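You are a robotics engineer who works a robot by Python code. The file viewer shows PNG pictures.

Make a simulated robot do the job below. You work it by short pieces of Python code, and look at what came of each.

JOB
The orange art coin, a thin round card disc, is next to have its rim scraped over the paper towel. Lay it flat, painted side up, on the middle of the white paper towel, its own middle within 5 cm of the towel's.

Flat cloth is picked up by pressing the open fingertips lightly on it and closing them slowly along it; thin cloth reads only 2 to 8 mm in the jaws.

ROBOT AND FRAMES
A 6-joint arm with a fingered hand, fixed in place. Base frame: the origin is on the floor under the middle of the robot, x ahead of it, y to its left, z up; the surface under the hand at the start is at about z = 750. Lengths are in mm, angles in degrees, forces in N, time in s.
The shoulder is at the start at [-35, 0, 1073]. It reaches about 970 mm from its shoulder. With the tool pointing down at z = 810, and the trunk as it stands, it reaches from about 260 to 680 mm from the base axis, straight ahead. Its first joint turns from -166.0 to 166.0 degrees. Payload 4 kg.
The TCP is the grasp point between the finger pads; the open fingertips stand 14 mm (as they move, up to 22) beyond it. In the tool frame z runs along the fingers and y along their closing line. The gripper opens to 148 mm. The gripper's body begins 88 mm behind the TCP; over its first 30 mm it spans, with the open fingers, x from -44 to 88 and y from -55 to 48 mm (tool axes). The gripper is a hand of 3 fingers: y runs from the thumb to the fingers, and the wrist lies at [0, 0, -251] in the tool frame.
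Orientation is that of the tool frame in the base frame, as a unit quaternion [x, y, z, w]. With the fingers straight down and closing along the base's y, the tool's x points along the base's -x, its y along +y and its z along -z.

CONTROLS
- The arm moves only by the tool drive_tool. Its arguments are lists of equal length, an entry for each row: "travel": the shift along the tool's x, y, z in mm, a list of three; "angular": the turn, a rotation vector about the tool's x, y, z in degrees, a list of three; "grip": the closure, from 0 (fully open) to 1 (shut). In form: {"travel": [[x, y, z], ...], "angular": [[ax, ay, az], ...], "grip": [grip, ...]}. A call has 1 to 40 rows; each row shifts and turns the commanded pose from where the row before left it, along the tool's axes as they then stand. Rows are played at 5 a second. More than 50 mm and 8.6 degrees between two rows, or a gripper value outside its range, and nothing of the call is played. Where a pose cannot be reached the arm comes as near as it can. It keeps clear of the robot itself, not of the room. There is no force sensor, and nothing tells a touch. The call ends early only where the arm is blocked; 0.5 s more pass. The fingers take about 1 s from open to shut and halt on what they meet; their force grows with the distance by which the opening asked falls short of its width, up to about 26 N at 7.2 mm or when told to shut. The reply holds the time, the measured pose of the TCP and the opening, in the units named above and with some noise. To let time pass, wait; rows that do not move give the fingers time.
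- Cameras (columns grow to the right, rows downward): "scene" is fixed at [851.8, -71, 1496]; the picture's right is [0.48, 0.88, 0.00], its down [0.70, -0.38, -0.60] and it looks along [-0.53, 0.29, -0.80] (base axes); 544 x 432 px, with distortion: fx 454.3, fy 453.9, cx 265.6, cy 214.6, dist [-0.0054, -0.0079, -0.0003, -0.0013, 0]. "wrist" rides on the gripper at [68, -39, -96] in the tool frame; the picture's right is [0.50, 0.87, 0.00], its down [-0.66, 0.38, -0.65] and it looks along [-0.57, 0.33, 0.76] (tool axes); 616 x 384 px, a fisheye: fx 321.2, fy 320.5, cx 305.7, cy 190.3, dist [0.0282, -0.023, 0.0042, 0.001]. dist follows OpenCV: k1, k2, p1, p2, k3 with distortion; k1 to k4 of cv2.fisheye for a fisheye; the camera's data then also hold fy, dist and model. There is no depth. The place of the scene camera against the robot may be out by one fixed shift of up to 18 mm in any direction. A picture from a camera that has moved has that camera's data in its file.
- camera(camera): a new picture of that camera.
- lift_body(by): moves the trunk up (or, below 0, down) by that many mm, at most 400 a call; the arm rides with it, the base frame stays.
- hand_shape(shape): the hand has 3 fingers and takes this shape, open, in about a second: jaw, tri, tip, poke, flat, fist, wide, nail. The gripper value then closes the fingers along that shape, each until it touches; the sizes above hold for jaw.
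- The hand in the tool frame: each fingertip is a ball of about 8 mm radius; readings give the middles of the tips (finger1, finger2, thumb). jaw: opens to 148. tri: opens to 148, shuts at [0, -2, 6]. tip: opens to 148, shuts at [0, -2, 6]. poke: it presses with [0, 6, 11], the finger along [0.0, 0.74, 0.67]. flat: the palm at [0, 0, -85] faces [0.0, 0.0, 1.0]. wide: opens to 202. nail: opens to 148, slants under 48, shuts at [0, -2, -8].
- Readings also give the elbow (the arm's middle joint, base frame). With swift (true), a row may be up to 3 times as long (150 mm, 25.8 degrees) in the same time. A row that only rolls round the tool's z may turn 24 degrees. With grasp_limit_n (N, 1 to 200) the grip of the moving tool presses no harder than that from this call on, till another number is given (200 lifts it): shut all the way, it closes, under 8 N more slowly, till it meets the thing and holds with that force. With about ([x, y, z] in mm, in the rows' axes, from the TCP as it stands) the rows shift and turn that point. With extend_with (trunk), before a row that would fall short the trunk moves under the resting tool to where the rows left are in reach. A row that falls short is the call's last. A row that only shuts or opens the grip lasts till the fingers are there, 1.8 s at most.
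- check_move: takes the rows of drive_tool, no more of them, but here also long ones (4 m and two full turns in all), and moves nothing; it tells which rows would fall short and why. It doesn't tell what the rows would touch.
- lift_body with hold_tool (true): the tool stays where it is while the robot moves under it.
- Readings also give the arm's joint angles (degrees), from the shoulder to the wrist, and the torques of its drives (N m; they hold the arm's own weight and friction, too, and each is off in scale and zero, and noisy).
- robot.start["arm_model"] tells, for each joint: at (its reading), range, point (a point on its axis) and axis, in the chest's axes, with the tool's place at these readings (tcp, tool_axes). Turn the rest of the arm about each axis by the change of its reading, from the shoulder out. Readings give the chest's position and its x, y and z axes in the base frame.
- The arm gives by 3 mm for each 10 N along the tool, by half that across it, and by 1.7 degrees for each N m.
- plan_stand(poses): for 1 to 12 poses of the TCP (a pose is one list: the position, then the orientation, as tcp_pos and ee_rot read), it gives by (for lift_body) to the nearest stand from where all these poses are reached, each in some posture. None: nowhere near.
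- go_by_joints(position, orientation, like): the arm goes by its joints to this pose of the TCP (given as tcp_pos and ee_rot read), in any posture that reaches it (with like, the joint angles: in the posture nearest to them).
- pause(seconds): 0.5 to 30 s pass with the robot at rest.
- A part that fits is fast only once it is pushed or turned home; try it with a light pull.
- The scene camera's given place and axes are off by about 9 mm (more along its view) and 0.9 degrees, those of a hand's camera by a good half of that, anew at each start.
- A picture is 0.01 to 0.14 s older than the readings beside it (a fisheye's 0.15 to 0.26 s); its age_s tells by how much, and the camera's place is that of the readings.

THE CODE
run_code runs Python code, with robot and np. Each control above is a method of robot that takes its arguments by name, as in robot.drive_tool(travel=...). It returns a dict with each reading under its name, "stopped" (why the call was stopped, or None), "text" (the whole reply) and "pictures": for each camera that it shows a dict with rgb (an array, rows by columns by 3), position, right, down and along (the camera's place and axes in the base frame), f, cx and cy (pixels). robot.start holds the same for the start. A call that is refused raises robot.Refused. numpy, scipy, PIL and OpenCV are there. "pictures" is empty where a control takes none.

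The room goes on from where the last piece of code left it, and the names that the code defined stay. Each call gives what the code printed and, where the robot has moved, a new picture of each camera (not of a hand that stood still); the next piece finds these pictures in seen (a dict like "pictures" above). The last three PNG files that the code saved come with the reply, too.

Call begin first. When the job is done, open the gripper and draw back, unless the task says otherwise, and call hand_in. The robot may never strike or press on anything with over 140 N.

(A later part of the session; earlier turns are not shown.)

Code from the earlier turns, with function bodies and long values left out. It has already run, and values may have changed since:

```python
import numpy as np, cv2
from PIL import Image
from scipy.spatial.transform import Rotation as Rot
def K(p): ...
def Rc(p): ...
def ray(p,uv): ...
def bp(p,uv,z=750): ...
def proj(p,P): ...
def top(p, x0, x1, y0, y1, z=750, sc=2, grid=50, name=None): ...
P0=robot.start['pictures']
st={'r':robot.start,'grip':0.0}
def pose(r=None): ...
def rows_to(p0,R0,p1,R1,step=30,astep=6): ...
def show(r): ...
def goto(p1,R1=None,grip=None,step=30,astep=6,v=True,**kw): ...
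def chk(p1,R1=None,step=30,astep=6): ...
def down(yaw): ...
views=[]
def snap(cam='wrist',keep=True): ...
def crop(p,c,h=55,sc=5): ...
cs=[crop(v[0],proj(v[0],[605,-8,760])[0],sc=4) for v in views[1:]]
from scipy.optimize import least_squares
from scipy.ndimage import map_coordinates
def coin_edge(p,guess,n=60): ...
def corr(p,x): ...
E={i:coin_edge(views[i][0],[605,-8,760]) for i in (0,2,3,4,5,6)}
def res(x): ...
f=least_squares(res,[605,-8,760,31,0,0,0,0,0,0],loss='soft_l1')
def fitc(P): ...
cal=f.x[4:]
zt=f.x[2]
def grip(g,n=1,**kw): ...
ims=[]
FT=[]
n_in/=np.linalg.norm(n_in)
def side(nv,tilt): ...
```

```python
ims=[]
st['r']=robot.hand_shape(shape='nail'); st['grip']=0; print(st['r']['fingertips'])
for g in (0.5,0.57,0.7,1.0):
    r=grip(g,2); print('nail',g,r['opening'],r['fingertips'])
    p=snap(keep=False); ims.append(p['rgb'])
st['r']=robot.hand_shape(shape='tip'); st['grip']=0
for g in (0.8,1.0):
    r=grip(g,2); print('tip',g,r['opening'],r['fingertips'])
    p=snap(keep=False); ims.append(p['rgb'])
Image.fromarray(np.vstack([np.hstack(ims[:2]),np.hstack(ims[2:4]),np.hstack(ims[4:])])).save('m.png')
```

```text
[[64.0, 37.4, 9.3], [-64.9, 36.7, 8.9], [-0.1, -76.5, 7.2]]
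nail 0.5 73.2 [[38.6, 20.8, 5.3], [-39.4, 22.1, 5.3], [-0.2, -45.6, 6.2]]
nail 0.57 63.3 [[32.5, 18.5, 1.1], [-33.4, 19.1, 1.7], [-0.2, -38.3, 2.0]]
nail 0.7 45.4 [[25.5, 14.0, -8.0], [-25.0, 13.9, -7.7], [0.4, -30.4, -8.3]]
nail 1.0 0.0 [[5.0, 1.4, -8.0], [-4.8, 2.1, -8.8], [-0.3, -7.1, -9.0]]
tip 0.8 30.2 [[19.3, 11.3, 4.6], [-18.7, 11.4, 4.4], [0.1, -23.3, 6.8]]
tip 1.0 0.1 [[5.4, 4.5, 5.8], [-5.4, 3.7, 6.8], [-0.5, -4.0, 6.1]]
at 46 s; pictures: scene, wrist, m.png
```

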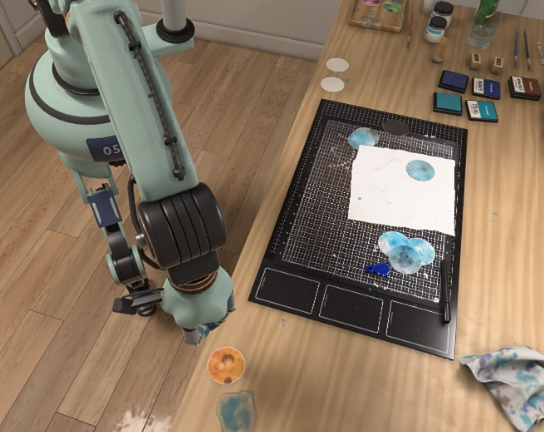

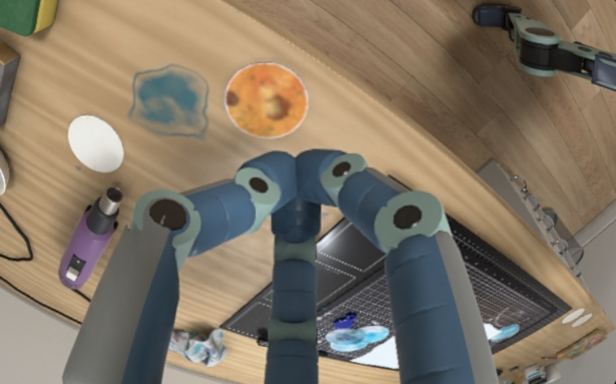

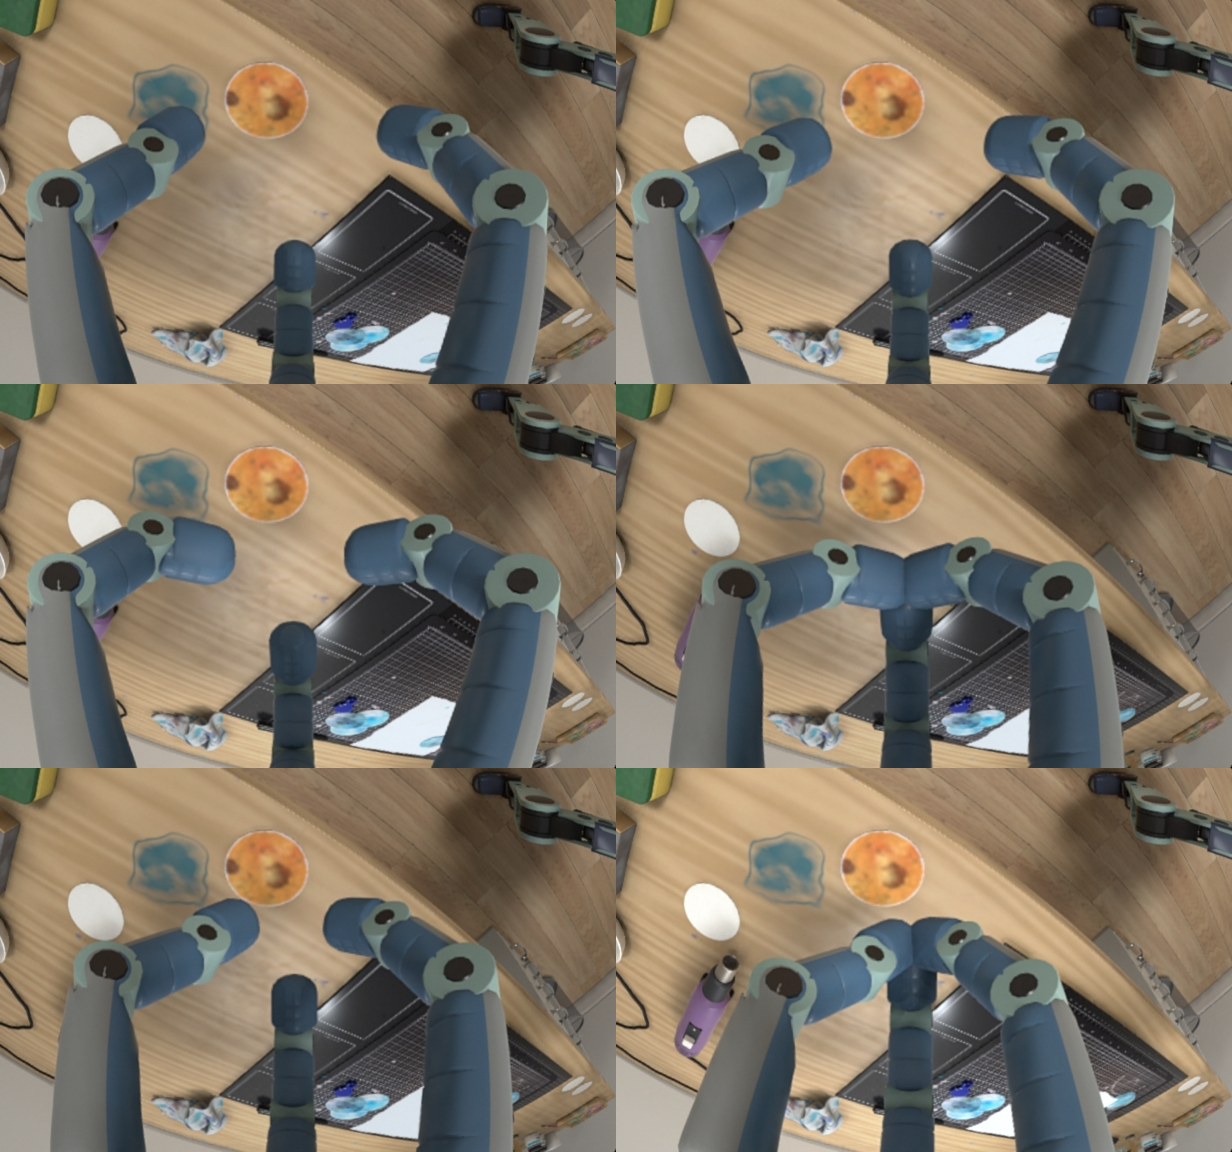

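```python
st['r']=robot.hand_shape(shape='jaw'); st['grip']=0
AM=robot.start['arm_model']; IDX=[0,1,3,4,5,6]
def fk(q,r=None,pts=False):
    r=r or st['r']; C=np.array(r['chest axes']).T; c0=np.array(r['chest position'])
    R=np.eye(3); t=np.zeros(3); PP=[]
    for i in range(7):
        a=np.array(AM['axis'][i]); p=np.array(AM['point'][i]); PP.append(c0+C@(R@p+t))
        if i==2: continue
        Ri=Rot.from_rotvec(a/np.linalg.norm(a)*np.radians(q[i]-AM['at'][i])).as_matrix()
        t=t+R@(p-Ri@p); R=R@Ri
    P=c0+C@(R@np.array(AM['tcp'])+t); M=C@R@np.array(AM['tool_axes']).T
    return (P,Rot.from_matrix(M),PP) if pts else (P,Rot.from_matrix(M))
print(fk(st['r']['joint angles'])[0],fk(st['r']['joint angles'])[1].as_quat(),st['r']['tcp_pos'],st['r']['ee_rot'])
lo=np.array([AM['range'][i][0] for i in IDX]); hi=np.array([AM['range'][i][1] for i in IDX])
def ik(P,R,q0):
    def f(x):
        q=np.zeros(7); q[IDX]=x; p,r=fk(q); return np.r_[p-P,200*(r.inv()*R).as_rotvec()]
    s=least_squares(f,np.clip(np.array(q0,float)[IDX],lo+.1,hi-.1),bounds=(lo,hi),max_nfev=60)
    q=np.zeros(7); q[IDX]=s.x; return q,np.linalg.norm(s.fun)
def iks(P,R):
    out=[]
    for a in (-120,-40,40,120):
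        for b in (-60,60):
            for c in (-100,100):
                q,e=ik(np.array(P,float),R,[-np.degrees(np.arctan2(P[1],P[0])),40,0,90,a,b,c])
                if e<1 and not any(np.abs(q-o).max()<2 for o in out): out.append(q)
    return out
for nm,P,R in [('grasp',[556,-55,757],side(n_in,0)),('grasp15',[556,-55,757],side(n_in,15)),('pre',[520,-90,757],side(n_in,0)),('up',[556,-55,880],side(n_in,0)),('up40',[556,-55,880],side(n_in,40)),('place',[420,460,790],side(n_in,40)),('vert',[607,0,800],side(n_in,90))]:
    print(nm)
    for q in iks(P,R): print('  ',q.round(0),'elbow',fk(q,pts=True)[2][3].round(0),'wrist',fk(q,pts=True)[2][5].round(0))
```

```text
[581.73420626 -17.92351833 879.62289053] [-0.42082034  0.90713873 -0.00278854 -0.00133882] [582.2, -17.7, 880.2] [-0.421, 0.907, -0.003, -0.001]
grasp
   [  27.   73.    0.   88.  -72.  -91. -169.] elbow [ 303. -167. 1089.] wrist [ 381. -234.  757.]
   [ 27.  73.   0.  88. 108.  91.  11.] elbow [ 303. -167. 1089.] wrist [ 381. -234.  757.]
grasp15
   [  27.   63.    0.   96.  -75.  -76. -167.] elbow [ 299. -157. 1151.] wrist [ 387. -228.  822.]
   [ 27.  63.   0.  96. 105.  76.  13.] elbow [ 299. -157. 1151.] wrist [ 387. -228.  822.]
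pre
   [  32.   73.    0.   90.  -77.  -93. -171.] elbow [ 286. -197. 1092.] wrist [ 345. -269.  757.]
   [ 32.  73.   0.  90. 103.  93.   9.] elbow [ 286. -197. 1092.] wrist [ 345. -269.  757.]
up
   [  28.   55.    0.  102.  -73.  -90. -165.] elbow [ 283. -154. 1204.] wrist [ 381. -234.  880.]
   [ 28.  55.   0. 102. 107.  90.  15.] elbow [ 283. -154. 1204.] wrist [ 381. -234.  880.]
up40
   [  23.   34.    0.  106.  -95.  -49. -139.] elbow [ 235.  -94. 1318.] wrist [ 422. -192. 1041.]
   [ 23.  34.   0. 106.  85.  49.  41.] elbow [ 235.  -95. 1318.] wrist [ 422. -192. 1041.]
place
   [-44.  45.   0. 111.   5. -34. 169.] elbow [ 214.  203. 1270.] wrist [286. 323. 951.]
vert
   [  0.  50.   0.  67.   0.  53. 134.] elbow [ 308.    0. 1229.] wrist [ 607.   -0. 1051.]
at 47 s; pictures: scene, wrist
```

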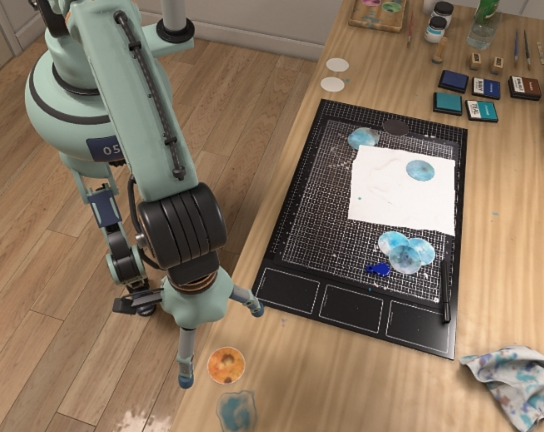

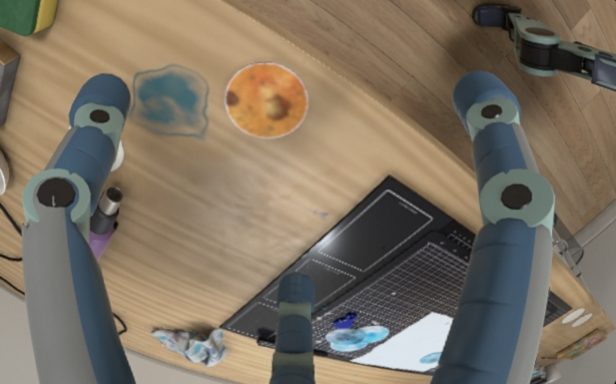

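```python
n0=len(views)
for pos,yaw in [([560,0,900],-60),([540,-20,960],-125),([590,20,880],-170),([620,10,850],-224.4)]:
    print(chk(pos,down(yaw)).split('\n')[0])
    r=goto(pos,down(yaw))
    if r['stopped']: break
    snap()
ims=[v[0]['rgb'] for v in views[n0:]]
while len(ims)<4: ims.append(ims[0]*0)
Image.fromarray(np.vstack([np.hstack(ims[i:i+2]) for i in (0,2)])).save('m.png')
```

```text
every row is in reach
t 51.1 stop None tcp [557.2, -2.0, 898.0] q [0.498, 0.867, 0.001, 0.001] open 146.5 
  tips [[72.1, 41.4, 6.0], [-70.7, 40.9, 5.8], [0.1, -82.0, 6.2]] 
  j [0.2, 34.3, 0.0, 80.9, -0.1, 55.0, -30.4] tq [-1.18, -22.02, 0.78, -8.07, 0.12, -0.17, 0.04]
every row is in reach
t 54.2 stop None tcp [542.4, -19.8, 960.3] q [0.888, 0.461, 0.0, -0.004] open 146.5 
  tips [[72.1, 41.4, 6.0], [-70.7, 40.9, 5.8], [0.1, -82.0, 6.2]] 
  j [2.3, 27.7, 0.0, 81.9, 0.9, 60.9, 32.6] tq [-0.89, -19.55, 1.22, -8.03, 0.1, -0.12, -0.05]
every row is in reach
t 56.8 stop None tcp [589.5, 21.0, 881.6] q [0.996, 0.087, 0.003, 0.001] open 146.5 
  tips [[72.1, 41.4, 6.0], [-70.7, 40.9, 5.8], [0.1, -82.0, 6.2]] 
  j [-2.0, 40.2, 0.0, 72.5, -0.5, 57.3, 82.3] tq [-1.68, -22.88, 0.99, -7.78, 0.04, -0.28, -0.07]
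every row is in reach
t 59.7 stop None tcp [620.5, 10.9, 848.2] q [0.925, -0.379, -0.003, 0.002] open 146.5 
  tips [[72.1, 41.4, 6.0], [-70.7, 40.9, 5.8], [0.1, -82.0, 6.2]] 
  j [-0.9, 48.5, 0.0, 61.7, -0.2, 60.6, 135.5] tq [-0.82, -24.19, 0.62, -7.47, 0.15, -0.18, 0.0]
at 60 s; pictures: scene, wrist, m.png
```

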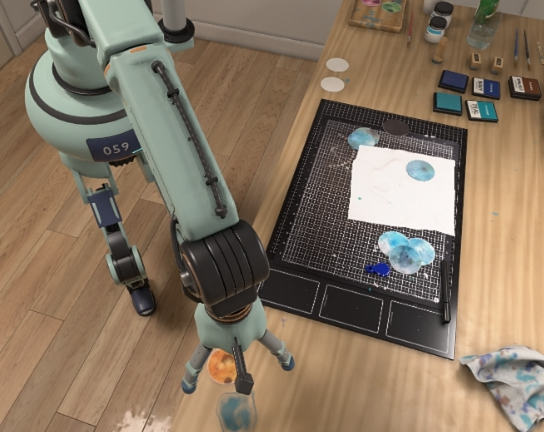

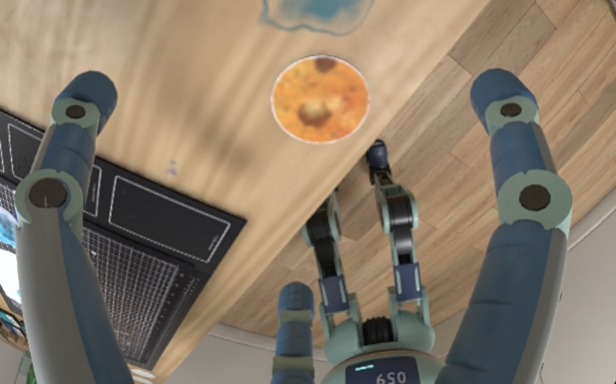

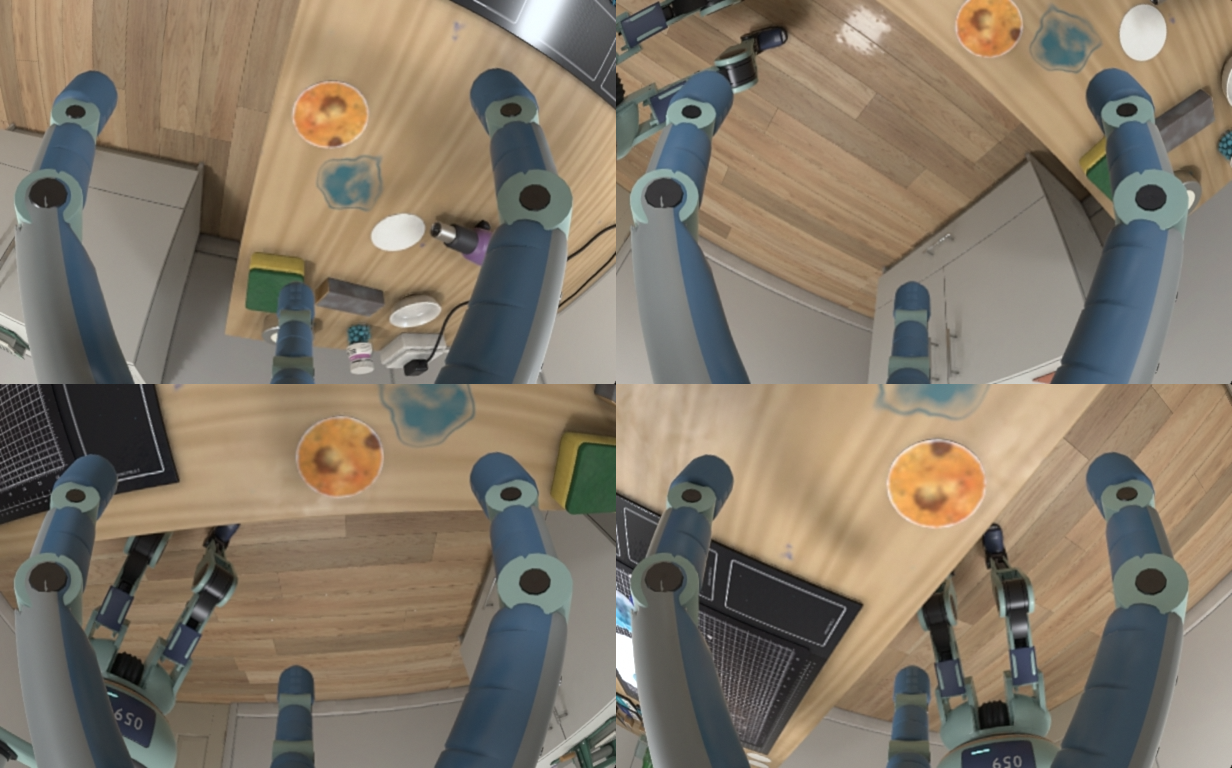

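```python
for i in (7,9,10): E[i]=coin_edge(views[i][0],[607,-3,757])
f=least_squares(res,[605,-8,760,31,0,0,0,0,0,0],loss='soft_l1'); np.set_printoptions(suppress=True); print(f.x.round(2),np.sqrt(np.diag(np.linalg.inv(f.jac.T@f.jac))).round(2))
for i,e in E.items(): print(i,len(e),fitc(bp(corr(views[i][0],f.x[4:]),e,f.x[2])).round(2),fitc(bp(views[i][0],e,f.x[2])).round(2))
cal=f.x[4:]; zt=f.x[2]
print('cabinet foot',bp(corr(views[8][0],cal),[[1030-616,155],[882-616,272]],0))
ims=[top(corr(views[i][0],cal),480,700,-130,90,z=zt,sc=2.2) for i in (5,6,7,8,9,10)]
Image.fromarray(np.vstack([np.hstack(ims[:3]),np.hstack(ims[3:6])])).save('c.png')
```

```text
[607.76  -2.39 758.57  30.8    5.39  -0.64  -0.46   0.11  -0.12  -0.04] [0.55 0.51 4.85 0.45 1.52 3.   3.29 0.36 0.35 0.26]
0 59 [608.51   0.96  30.59] [611.89  -1.67  30.52]
2 60 [608.55  -2.66  30.78] [612.25  -6.05  30.8 ]
3 60 [606.29  -1.09  30.6 ] [606.45  -6.15  30.64]
4 60 [607.73  -3.81  31.03] [604.25  -7.49  31.09]
5 60 [608.3   -2.87  30.69] [612.    -6.29  30.76]
6 60 [607.6   -2.83  30.7 ] [612.64  -2.36  30.73]
7 60 [607.96  -1.56  30.86] [606.85  -6.42  30.93]
9 59 [607.64  -2.66  30.91] [603.52   0.18  30.96]
10 57 [607.89  -1.97  30.74] [607.86   3.12  30.8 ]
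cabinet foot [[  924.78579923  -684.4258111      0.        ]
 [  186.86788593 -1426.76562383     0.        ]]
at 60 s; pictures: c.png
```

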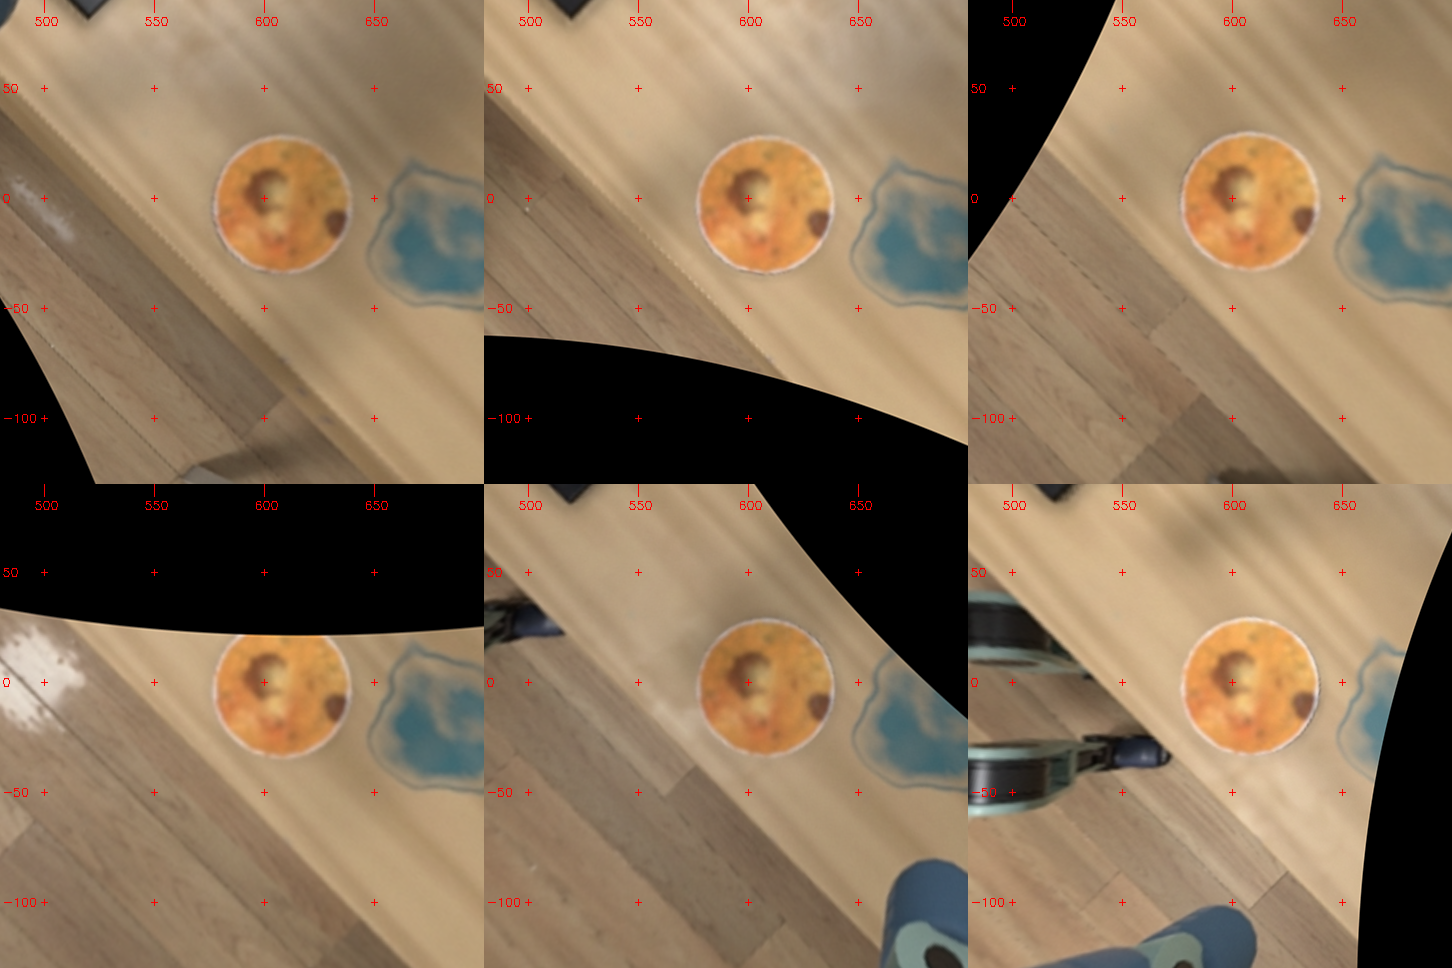

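```python
def edge_fit(q,z,c,nv,d0,span=(-90,90),skip=0):
    tv=np.array([nv[1],-nv[0],0]); c=np.array([c[0],c[1],0.]); base=c-nv*(c@nv-d0); pts=[]
    g=q['rgb'].astype(float); g=g[...,0]+g[...,1]-0.8*g[...,2]
    for s in np.arange(span[0],span[1],3):
        if abs(s)<skip: continue
        ds=np.arange(-8,8,0.1); P=base+tv*s+nv*ds[:,None]; P[:,2]=z; uv=proj(q,P)
        if uv.min()<2 or uv[:,0].max()>613 or uv[:,1].max()>381: continue
        pr=map_coordinates(g,[uv[:,1],uv[:,0]],order=3); d=np.gradient(pr); i=np.argmax(d)
        if d[i]>1.0: pts.append([s,ds[i]])
    pts=np.array(pts); ff=least_squares(lambda x:x[0]+x[1]*pts[:,0]-pts[:,1],[0,0],loss='cauchy',f_scale=0.4)
    return d0+ff.x[0],np.degrees(ff.x[1]),len(pts)
n_in=np.array([0.703,0.711,0]); n_in/=np.linalg.norm(n_in)
C0=np.array([607.8,-2.4,0])
for i in (2,3,4,5,6,7,9,10):
    q=corr(views[i][0],cal); cc=fitc(bp(q,E[i],zt)); e=edge_fit(q,zt-1,C0,n_in,376.6); print(i,np.round(e,2),'coin inside',round(cc[:2]@n_in[:2]-e[0],2))
r=grip(0.91,2); print(r['opening'],r['fingertips'])
Pp=C0+n_in*10; Pp[2]=800
r=goto(Pp,side(n_in,90),step=15)
p=snap(); show(st['r'])
```

```text
2 [376.94  -0.43  60.  ] coin inside 49.03
3 [377.59  -0.48  60.  ] coin inside 47.91
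4 [376.78  -0.61  60.  ] coin inside 47.8
5 [376.57  -0.62  60.  ] coin inside 49.08
6 [376.97  -0.32  47.  ] coin inside 48.22
7 [377.99  -0.75  56.  ] coin inside 48.36
9 [378.36  -0.62  60.  ] coin inside 46.97
10 [378.91   0.06  60.  ] coin inside 47.1
13.4 [[12.0, 6.6, 6.2], [-13.2, 6.9, 6.2], [0.3, -14.9, 6.3]]
t 64.7 stop None tcp [613.9, 4.3, 798.9] q [0.924, -0.382, 0.001, -0.002] open 13.1 
  tips [[12.0, 6.6, 6.2], [-13.2, 6.9, 6.2], [0.3, -14.9, 6.3]] 
  j [-0.3, 51.2, 0.0, 64.7, 0.2, 54.2, 135.1] tq [-0.57, -24.61, 1.63, -7.35, 0.09, -0.24, 0.0]
t 65.4 stop None tcp [613.9, 4.3, 799.0] q [0.924, -0.382, 0.001, -0.002] open 13.1 
  tips [[12.0, 6.6, 6.2], [-13.2, 6.9, 6.2], [0.3, -14.9, 6.3]] 
  j [-0.3, 51.2, 0.0, 64.7, 0.2, 54.1, 135.1] tq [-1.15, -24.55, 0.96, -7.96, 0.11, -0.15, -0.08]
at 65 s; pictures: scene, wrist
```

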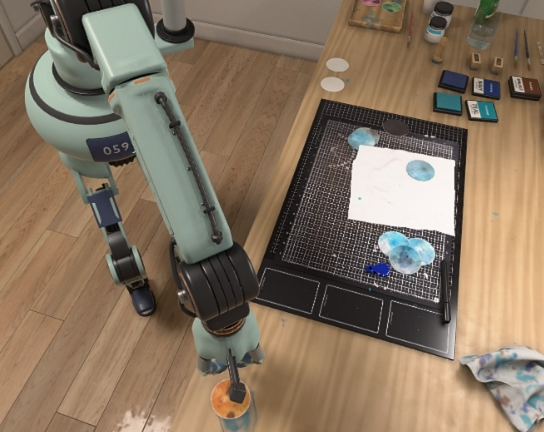

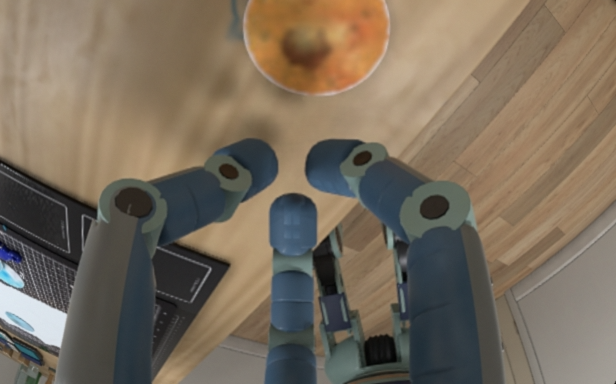

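```python
a=snap(); sa=snap('scene'); st['r']=robot.pause(seconds=2); b=snap(); sb=snap('scene')
ims=[top(corr(a,cal),520,780,-150,110,z=zt,sc=2),top(corr(b,cal),520,780,-150,110,z=zt,sc=2),top(P0['scene'],520,780,-150,110,z=zt,sc=2),top(sb,520,780,-150,110,z=zt,sc=2)]
Image.fromarray(np.vstack([np.hstack(ims[:2]),np.hstack(ims[2:])])).save('c.png')
Image.fromarray(crop(sb,[232,380],h=60,sc=8)).save('d.png')
```

```text
at 69 s; pictures: scene, wrist, c.png, d.png
```

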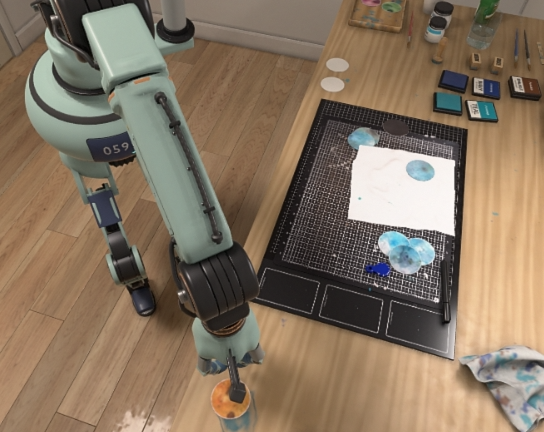

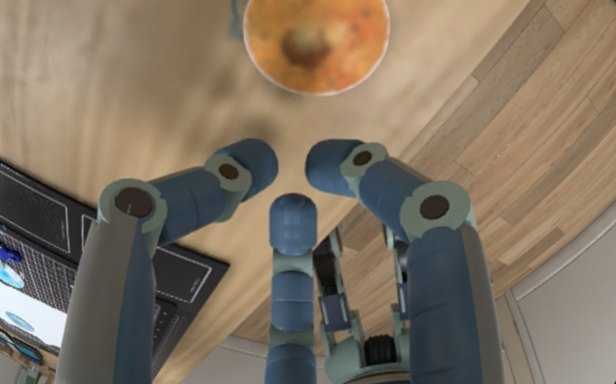

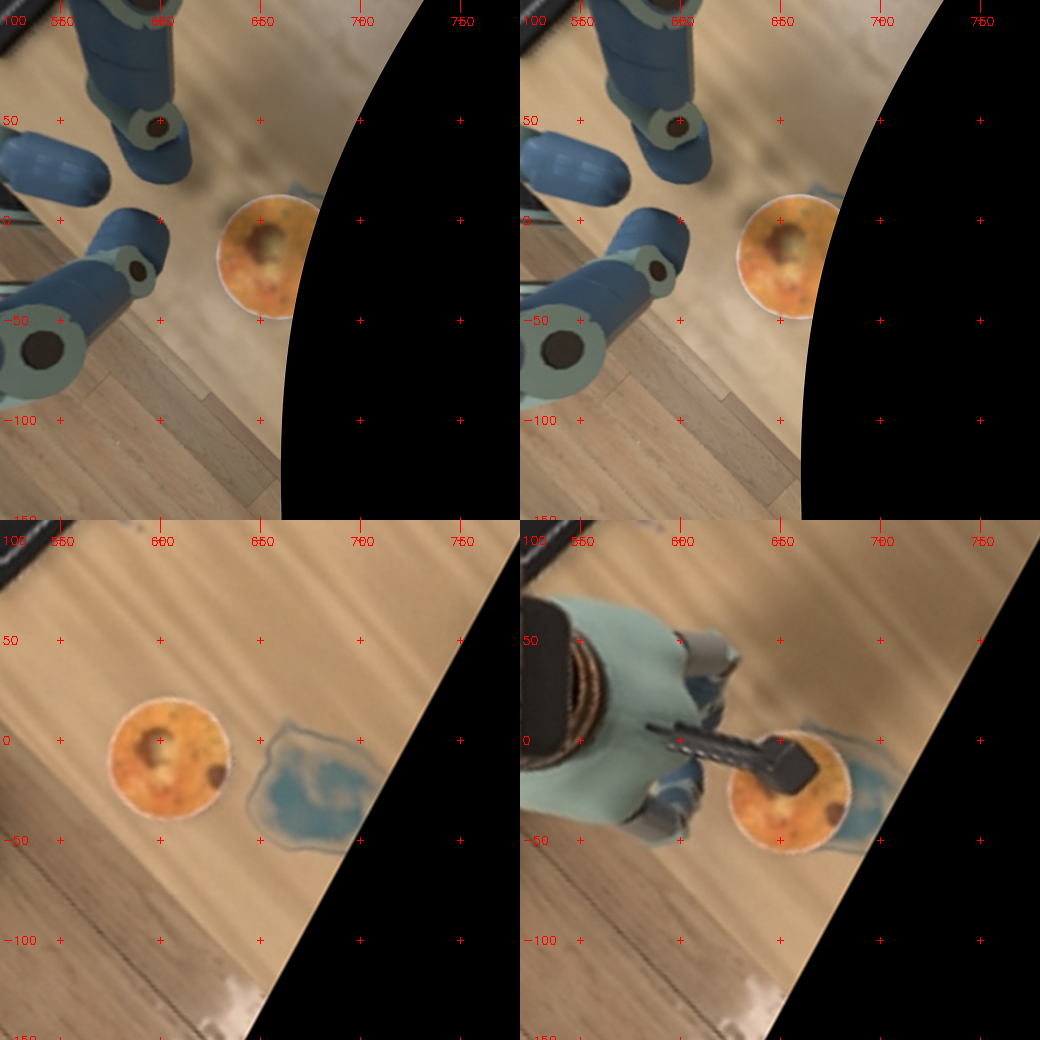

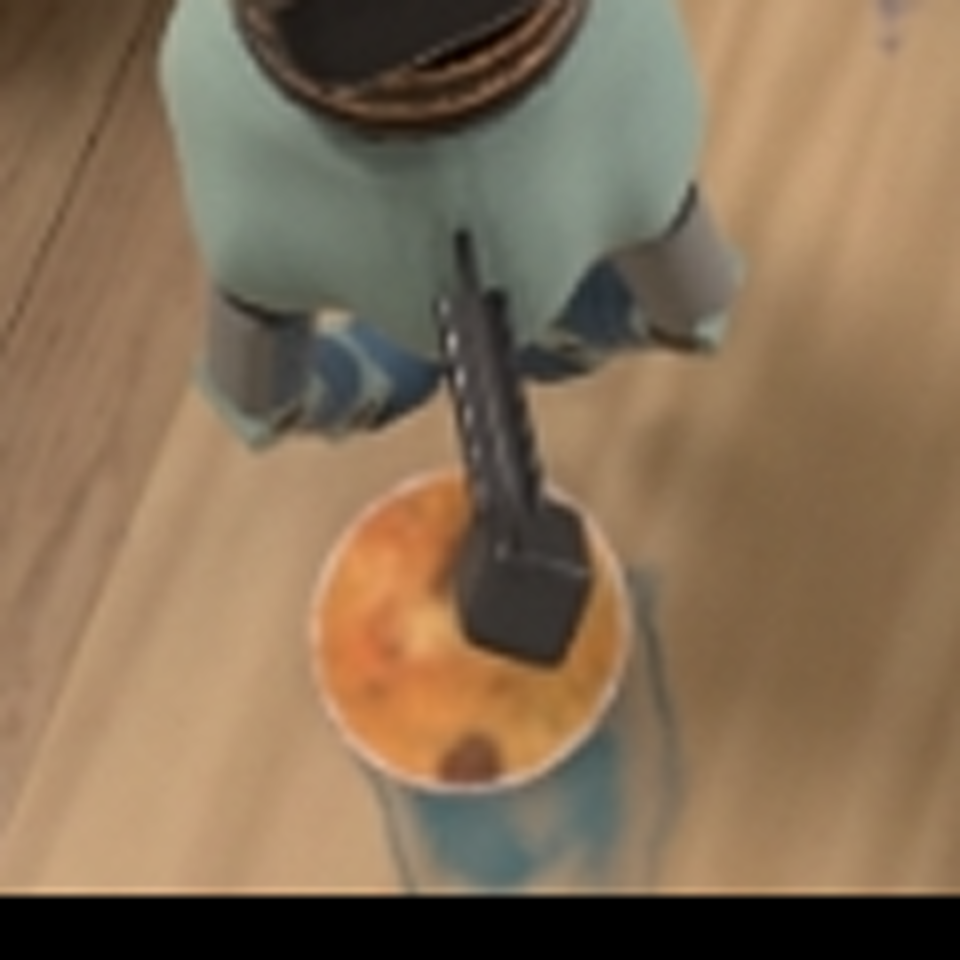

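```python
def coin_edge2(q,c,z,r=30.8,n=72,w=5):
    # white rim ridge, searched along radial lines in the coin's plane
    rgb=q['rgb'].astype(float); g=rgb[...,2]+0.5*rgb[...,0]; pts=[]
    for t in np.linspace(0,2*np.pi,n,endpoint=False):
        s=np.arange(r-w,r+w,0.05); P=np.c_[c[0]+s*np.cos(t),c[1]+s*np.sin(t),np.full(len(s),z)]; uv=proj(q,P)
        if uv.min()<1 or uv[:,0].max()>rgb.shape[1]-2 or uv[:,1].max()>rgb.shape[0]-2: continue
        pr=map_coordinates(g,[uv[:,1],uv[:,0]],order=3); i=np.argmax(pr)
        if not 25<i<len(s)-15: continue
        col=rgb[int(round(uv[max(i-45,0),1])),int(round(uv[max(i-45,0),0]))]
        if col[0]>1.5*col[2] and pr[i]>max(pr[0],pr[-1])+15: pts.append(P[i])
    return np.array(pts)
def coin(q,c,z=None):
    z=zt if z is None else z
    for k in range(2):
        P=coin_edge2(q,c,z)
        ff=least_squares(lambda x:np.linalg.norm(P[:,:2]-x[:2],axis=1)-x[2],[c[0],c[1],30.8],loss='cauchy',f_scale=0.3); c=ff.x
    return c,len(P)
print(coin(corr(b,cal),[659,-18]))
print('sponge',bp(corr(views[7][0],cal),[[250,254],[303,258]],zt+15))
C1=np.array([659,-18,0.]); Pp=C1+n_in*10; Pp[2]=805
print(chk(Pp,side(n_in,90))); print(chk([Pp[0],Pp[1],762],side(n_in,90)))
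r=goto(Pp,side(n_in,90),step=15)
p=snap(); show(st['r']); q=corr(p,cal); print(coin(q,[659,-18]))
top(q,560,760,-130,70,z=zt,sc=4,name='c.png');
```

```text
(array([659.19388006, -18.20236316,  30.72875833]), 43)
sponge [[ 709.04686767 -154.68376043  773.5688172 ]
 [ 744.03755042 -105.64672974  773.5688172 ]]
every row is in reach
fingertips at the last pose, as now bent (base frame): [[671.0, -25.0, 800.0], [653.0, -7.0, 800.0], [677.0, -1.0, 800.0]]
every row is in reach
fingertips at the last pose, as now bent (base frame): [[671.0, -25.0, 757.0], [653.0, -8.0, 757.0], [677.0, -1.0, 757.0]]
t 70.6 stop None tcp [666.2, -11.9, 806.5] q [0.926, -0.377, -0.001, 0.002] open 13.1 
  tips [[12.0, 6.6, 6.2], [-13.2, 6.9, 6.2], [0.3, -14.9, 6.3]] 
  j [0.9, 62.3, 0.0, 40.0, -0.1, 68.1, 133.6] tq [-1.71, -26.19, 1.31, -7.66, 0.07, -0.24, 0.04]
t 71.1 stop None tcp [666.0, -11.6, 806.3] q [0.926, -0.377, 0.001, 0.002] open 13.1 
  tips [[12.0, 6.6, 6.2], [-13.2, 6.9, 6.2], [0.3, -14.9, 6.3]] 
  j [0.9, 62.2, 0.0, 40.3, -0.1, 67.9, 133.6] tq [-0.68, -26.98, 0.98, -8.13, 0.11, -0.3, -0.03]
(array([659.39844187, -17.38871696,  30.65572177]), 45)
at 71 s; pictures: scene, wrist, c.png
```

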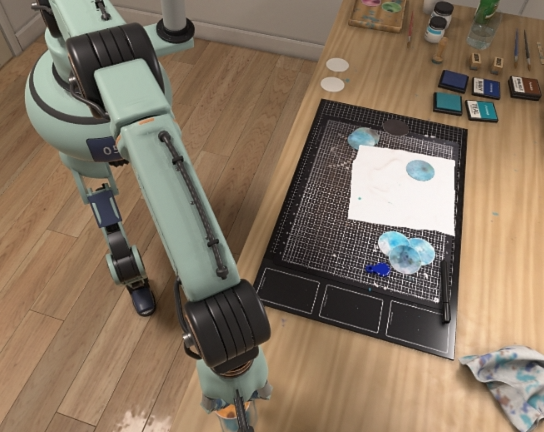

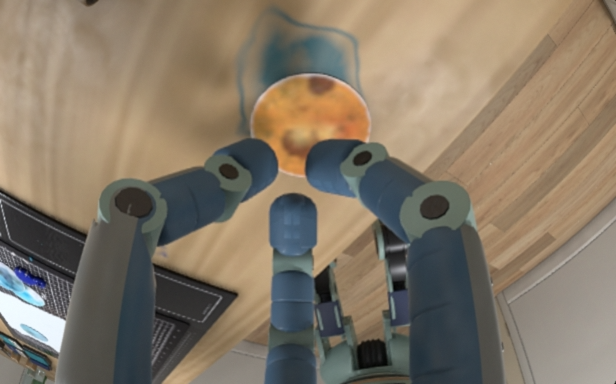

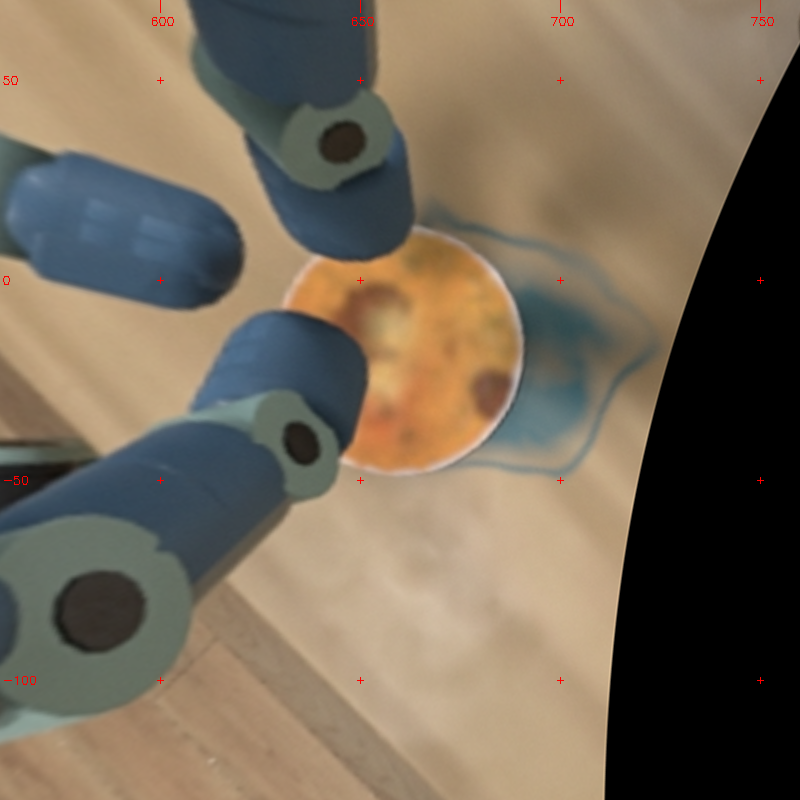

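```python
def rel(d,n=1,extra=0,**kw):
    # shift by d (base frame) in n rows
    _,R=pose(); t=(R.inv().apply(np.array(d,float))/n).tolist()
    r=robot.drive_tool(travel=[t]*n+[[0,0,0]]*extra,angular=[[0,0,0]]*(n+extra),grip=[st['grip']]*(n+extra),**kw); st['r']=r; return r
C1=np.array([659.3,-17.7,0.]); Pp=C1+n_in*7.5; Pp[2]=784
r=goto(Pp,side(n_in,90),step=6)
p=snap(); print(coin(corr(p,cal),C1)); show(st['r'])
base=np.array(st['r']['fingertips']); tq=[]
for k in range(24):
    r=rel([0,0,-1],extra=1); ft=np.array(r['fingertips']); tq.append(r['joint torques'][1])
    print(k,r['tcp_pos'],(ft-base)[:,2].round(1),r['opening'],r['joint torques'][1],r['joint torques'][3],r['joint torques'][5])
    if (ft-base)[:,2].min()<-0.7 or (k>3 and tq[-1]-np.median(tq[:4])>2.0) or r['stopped']: break
```

```text
t 72.4 stop None tcp [663.4, -12.6, 785.4] q [0.924, -0.382, 0.0, -0.002] open 13.1 
  tips [[12.0, 6.6, 6.2], [-13.2, 6.9, 6.2], [0.3, -14.9, 6.3]] 
  j [1.1, 63.3, 0.0, 41.7, 0.5, 65.2, 133.6] tq [-1.33, -25.56, 1.32, -8.68, 0.07, -0.12, -0.01]
(array([660.06340777, -18.10950415,  30.61883577]), 37)
t 72.9 stop None tcp [663.5, -12.4, 785.2] q [0.924, -0.382, 0.0, -0.002] open 13.1 
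  tips [[12.0, 6.6, 6.2], [-13.2, 6.9, 6.2], [0.3, -14.9, 6.3]] 
  j [1.1, 63.4, 0.0, 41.6, 0.4, 65.3, 133.6] tq [-1.2, -26.33, 1.46, -8.66, 0.17, -0.21, -0.09]
0 [665.1, -11.3, 783.3] [0. 0. 0.] 13.1 -26.28 -8.44 -0.19
1 [665.3, -12.2, 780.7] [0. 0. 0.] 13.1 -26.69 -9.31 -0.21
2 [665.4, -12.2, 780.9] [0. 0. 0.] 13.1 -26.84 -8.17 -0.21
3 [665.1, -12.8, 780.4] [0. 0. 0.] 13.1 -26.23 -8.53 -0.26
4 [665.9, -12.4, 779.1] [0. 0. 0.] 13.1 -26.99 -8.01 -0.25
5 [665.9, -12.4, 779.3] [0. 0. 0.] 13.1 -26.13 -8.59 -0.18
6 [666.3, -11.4, 777.0] [0. 0. 0.] 13.1 -26.09 -8.61 -0.22
7 [665.2, -11.2, 777.0] [0. 0. 0.] 13.1 -25.61 -8.01 -0.25
8 [665.6, -11.4, 775.9] [0. 0. 0.] 13.1 -26.79 -7.93 -0.29
9 [666.6, -11.9, 774.7] [0. 0. 0.] 13.1 -26.49 -7.92 -0.25
10 [665.6, -12.2, 773.0] [0. 0. 0.] 13.1 -26.52 -8.71 -0.15
11 [664.2, -12.9, 772.2] [0. 0. 0.] 13.1 -26.72 -8.49 -0.2
12 [665.7, -12.3, 770.7] [0. 0. 0.] 13.1 -25.99 -8.72 -0.26
13 [665.7, -12.8, 770.8] [0. 0. 0.] 13.1 -26.59 -8.09 -0.17
14 [665.1, -12.6, 769.6] [0. 0. 0.] 13.1 -25.86 -8.79 -0.13
15 [664.8, -12.9, 768.2] [0. 0. 0.] 13.1 -26.59 -8.48 -0.2
16 [664.6, -12.7, 766.6] [0. 0. 0.] 13.1 -25.98 -8.62 -0.22
17 [664.8, -12.6, 766.3] [0. 0. 0.] 13.4 -25.28 -7.37 -0.19
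18 [665.8, -11.8, 765.9] [-0.1  0.  -0.3] 13.5 -23.98 -6.52 -0.21
at 83 s; pictures: scene, wrist
```

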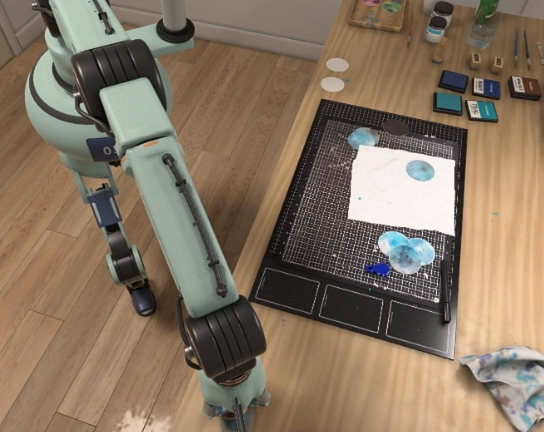

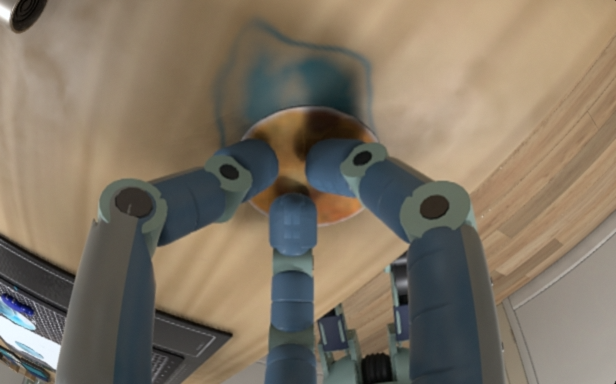

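```python
pt=snap()
def res2(x):
    return np.r_[res(x),(x[2]-752.0)/0.5]
f=least_squares(res2,[605,-8,752,31,0,0,0,0,0,0],loss='soft_l1'); print(f.x.round(2))
cal=f.x[4:]; zt=752.0
for i in (2,3,4,5,6,7,9,10):
    q=corr(views[i][0],cal); cc=fitc(bp(q,E[i],zt)); e=edge_fit(q,zt-1.5,C0,n_in,376.6); print(i,cc.round(1),np.round(e,2),'coin inside',round(cc[:2]@n_in[:2]-e[0],2))
print(coin(corr(pt,cal),C1))
dirn=np.array([-0.9,-0.436,0]); print(dirn@n_in)
r=rel(dirn*25,n=10,extra=1); show(r)
p=snap(); q=corr(p,cal); print(coin(q,C1+dirn*25))
top(q,540,740,-130,70,z=zt,sc=4,name='c.png');
```

```text
[607.89  -2.47 752.06  30.99   4.97  -4.2    2.87   0.18  -0.01  -0.02]
2 [608.8  -3.   30.9] [376.71  -0.53  60.  ] coin inside 49.23
3 [606.4  -1.3  30.8] [377.14  -0.42  60.  ] coin inside 48.27
4 [607.8  -4.   31.2] [376.13  -0.56  60.  ] coin inside 48.32
5 [608.5  -2.6  30.9] [376.91  -0.58  60.  ] coin inside 49.08
6 [607.7  -2.9  30.9] [376.73  -0.3   47.  ] coin inside 48.49
7 [608.1  -1.4  31.1] [377.85  -0.65  57.  ] coin inside 48.75
9 [608.   -2.7  31.1] [377.92  -0.63  60.  ] coin inside 47.59
10 [607.8  -2.   31. ] [378.12   0.07  60.  ] coin inside 47.78
(array([659.42954333, -19.25858752,  31.05932925]), 30)
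-0.9428232897367517
t 85.5 stop None tcp [644.2, -22.5, 767.0] q [0.924, -0.382, 0.001, -0.004] open 13.6 
  tips [[12.4, 6.8, 6.3], [-13.2, 6.9, 6.2], [-0.3, -14.9, 5.3]] 
  j [2.1, 60.1, 0.0, 51.9, 0.8, 58.1, 132.4] tq [0.41, -22.89, 0.96, -6.17, -0.13, -0.02, 0.01]
(array([639.00487243, -30.23962622,  32.65000079]), 1)
at 86 s; pictures: scene, wrist, c.png
```

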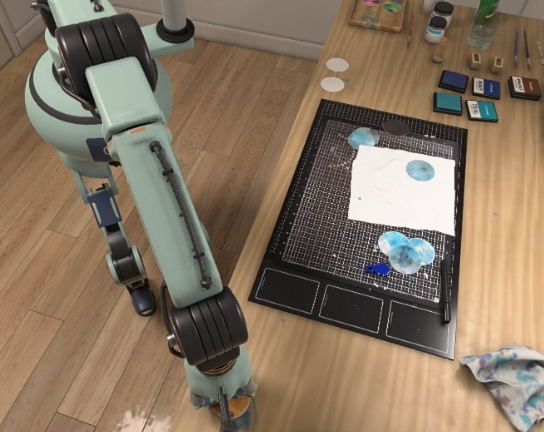

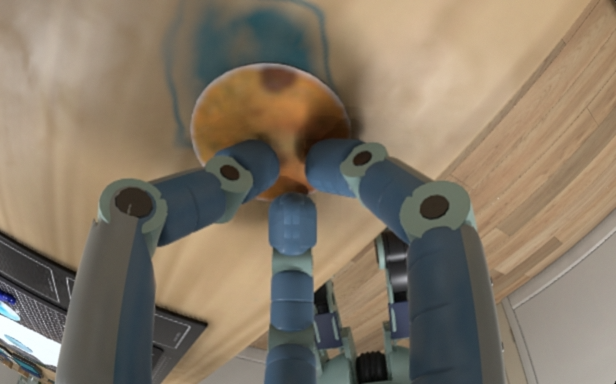

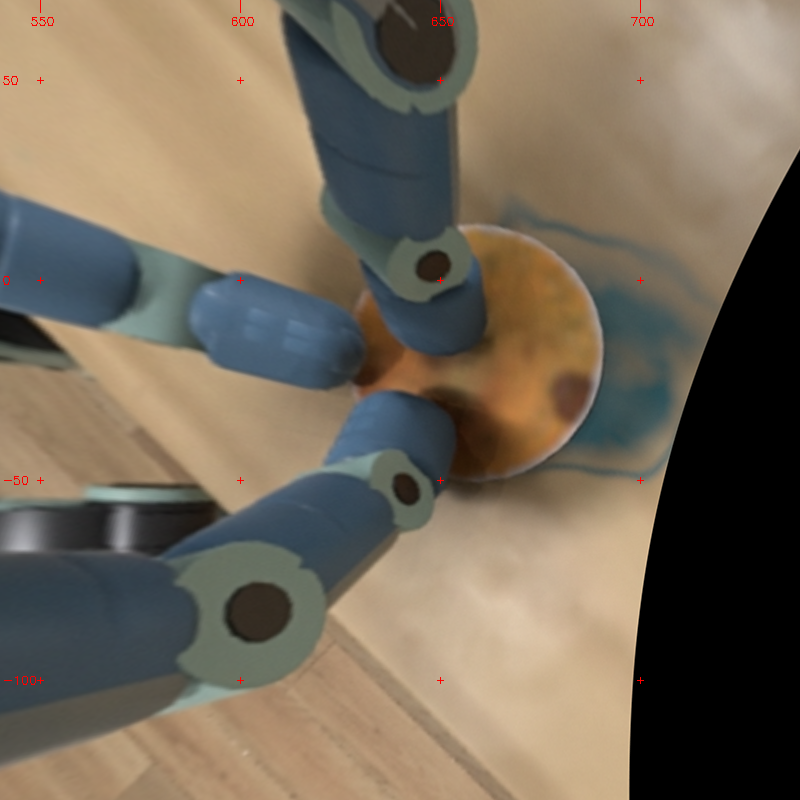

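```python
r=rel([0,0,10],n=3,extra=1); show(r)
p=snap(); c,nn=coin(corr(p,cal),C1); print(c,nn); C1=np.r_[c[:2],0]
Pp=C1+n_in*6; Pp[2]=774
r=goto(Pp,side(n_in,90),step=6)
r=grip(0.91,2);show(r)
base=np.array(st['r']['fingertips']); tq=[]
for k in range(12):
    r=rel([0,0,-1],extra=1); ft=np.array(r['fingertips']); tq.append(r['joint torques'][1])
    print(k,r['tcp_pos'],(ft-base)[:,2].round(1),r['opening'],r['joint torques'])
    if (k>3 and tq[-1]-np.median(tq[:4])>5.5) or r['stopped']: break
```

```text
t 87.2 stop None tcp [642.6, -23.0, 775.7] q [0.924, -0.382, 0.0, -0.002] open 12.8 
  tips [[13.0, 6.5, 6.0], [-13.2, 6.9, 6.2], [0.4, -14.7, 5.7]] 
  j [2.1, 59.0, 0.0, 52.7, 0.7, 58.6, 132.5] tq [-0.9, -24.91, 0.93, -8.18, 0.14, -0.13, -0.05]
[659.61755512 -18.31419216  30.95695509] 38
t 89.0 stop None tcp [664.8, -15.3, 773.1] q [0.924, -0.382, 0.0, -0.002] open 13.3 
  tips [[11.7, 6.5, 5.6], [-13.2, 6.9, 6.2], [0.4, -14.7, 5.7]] 
  j [1.3, 64.7, 0.0, 40.9, 0.5, 64.7, 133.5] tq [-1.32, -26.51, 0.89, -8.51, 0.1, -0.24, 0.02]
t 89.4 stop None tcp [664.9, -15.3, 773.2] q [0.924, -0.382, 0.0, -0.002] open 13.3 
  tips [[11.7, 6.5, 5.6], [-13.2, 6.9, 6.2], [0.4, -14.7, 5.7]] 
  j [1.3, 64.6, 0.0, 40.9, 0.5, 64.7, 133.4] tq [-0.8, -26.6, 1.34, -8.46, 0.15, -0.28, 0.0]
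0 [664.2, -14.3, 772.4] [0. 0. 0.] 13.3 [-1.12, -26.25, 1.29, -9.2, 0.05, -0.34, -0.04]
1 [665.7, -14.6, 771.5] [0. 0. 0.] 13.3 [-0.95, -26.18, 0.95, -8.31, 0.01, -0.26, 0.03]
2 [665.7, -14.7, 771.7] [0. 0. 0.] 13.3 [-0.01, -26.45, 1.03, -8.88, 0.14, -0.2, -0.01]
3 [665.0, -14.6, 770.1] [0. 0. 0.] 13.3 [-1.2, -26.13, 0.94, -8.42, 0.08, -0.22, -0.04]
4 [664.1, -14.1, 768.5] [0. 0. 0.] 13.3 [-1.59, -25.54, 1.55, -8.97, 0.14, -0.27, -0.05]
5 [663.3, -15.7, 768.6] [0. 0. 0.] 13.3 [-0.9, -26.51, 1.42, -8.7, 0.06, -0.15, -0.06]
6 [663.8, -16.0, 767.7] [0. 0. 0.] 13.3 [-0.91, -25.83, 1.02, -8.29, 0.13, -0.26, -0.08]
7 [663.7, -15.1, 765.8] [0. 0. 1.] 13.2 [-1.7, -25.76, 1.2, -7.82, 0.18, -0.2, 0.01]
8 [663.3, -15.6, 765.3] [0.  0.7 0.6] 14.0 [0.0, -23.73, 0.79, -7.04, -0.18, -0.11, 0.02]
9 [664.0, -15.5, 765.6] [ 0.  -0.3  0.6] 13.5 [0.08, -22.26, 0.86, -6.65, -0.13, -0.4, -0.15]
10 [664.1, -15.1, 765.6] [0.5 0.  0.6] 14.1 [0.11, -21.14, 0.95, -6.22, -0.01, -0.56, -0.01]
11 [664.5, -14.8, 767.2] [ 0.6  0.4 -0.2] 12.3 [-0.24, -20.16, 1.32, -4.17, -0.13, -0.32, -0.05]
at 97 s; pictures: scene, wrist
```

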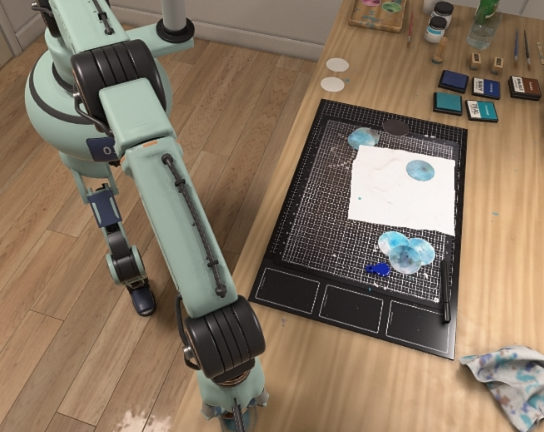

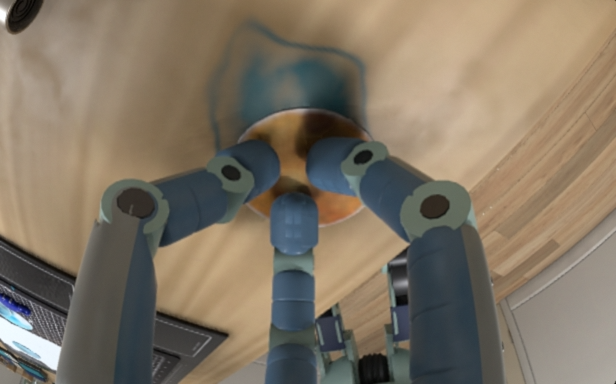

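```python
p=snap(); print(coin(corr(p,cal),C1))
for k in range(3):
    r=rel(dirn*4,n=2,extra=0); print(r['tcp_pos'],r['fingertips'],r['joint torques'])
p=snap(); q=corr(p,cal)
for g in (0,6,12):
    try: print(g,coin(q,C1+dirn*g))
    except Exception as e: print(g,e)
top(q,540,740,-130,70,z=zt,sc=4,name='c.png');
```

```text
(array([658.72985901, -18.92629208,  30.97648129]), 29)
[661.6, -16.8, 766.6] [[12.9, 6.7, 6.6], [-13.1, 7.3, 5.4], [-0.1, -14.8, 6.5]] [1.49, -19.29, 0.89, -3.63, -0.44, 0.14, 0.0]
[657.6, -17.9, 766.2] [[12.3, 8.2, 6.1], [-13.1, 7.3, 5.4], [0.2, -13.3, 5.9]] [0.06, -19.18, 1.33, -3.33, -0.13, 0.19, -0.07]
[655.2, -19.8, 767.4] [[12.9, 7.4, 6.0], [-12.1, 6.8, 6.1], [-0.1, -14.5, 5.8]] [0.0, -19.06, 1.32, -3.64, -0.19, 0.18, 0.03]
0 (array([658.14613682, -17.66740559,  31.19227928]), 32)
6 (array([658.15225829, -17.65442596,  31.18788716]), 32)
12 (array([658.15672433, -17.65808957,  31.17798264]), 32)
at 101 s; pictures: scene, wrist, c.png
```

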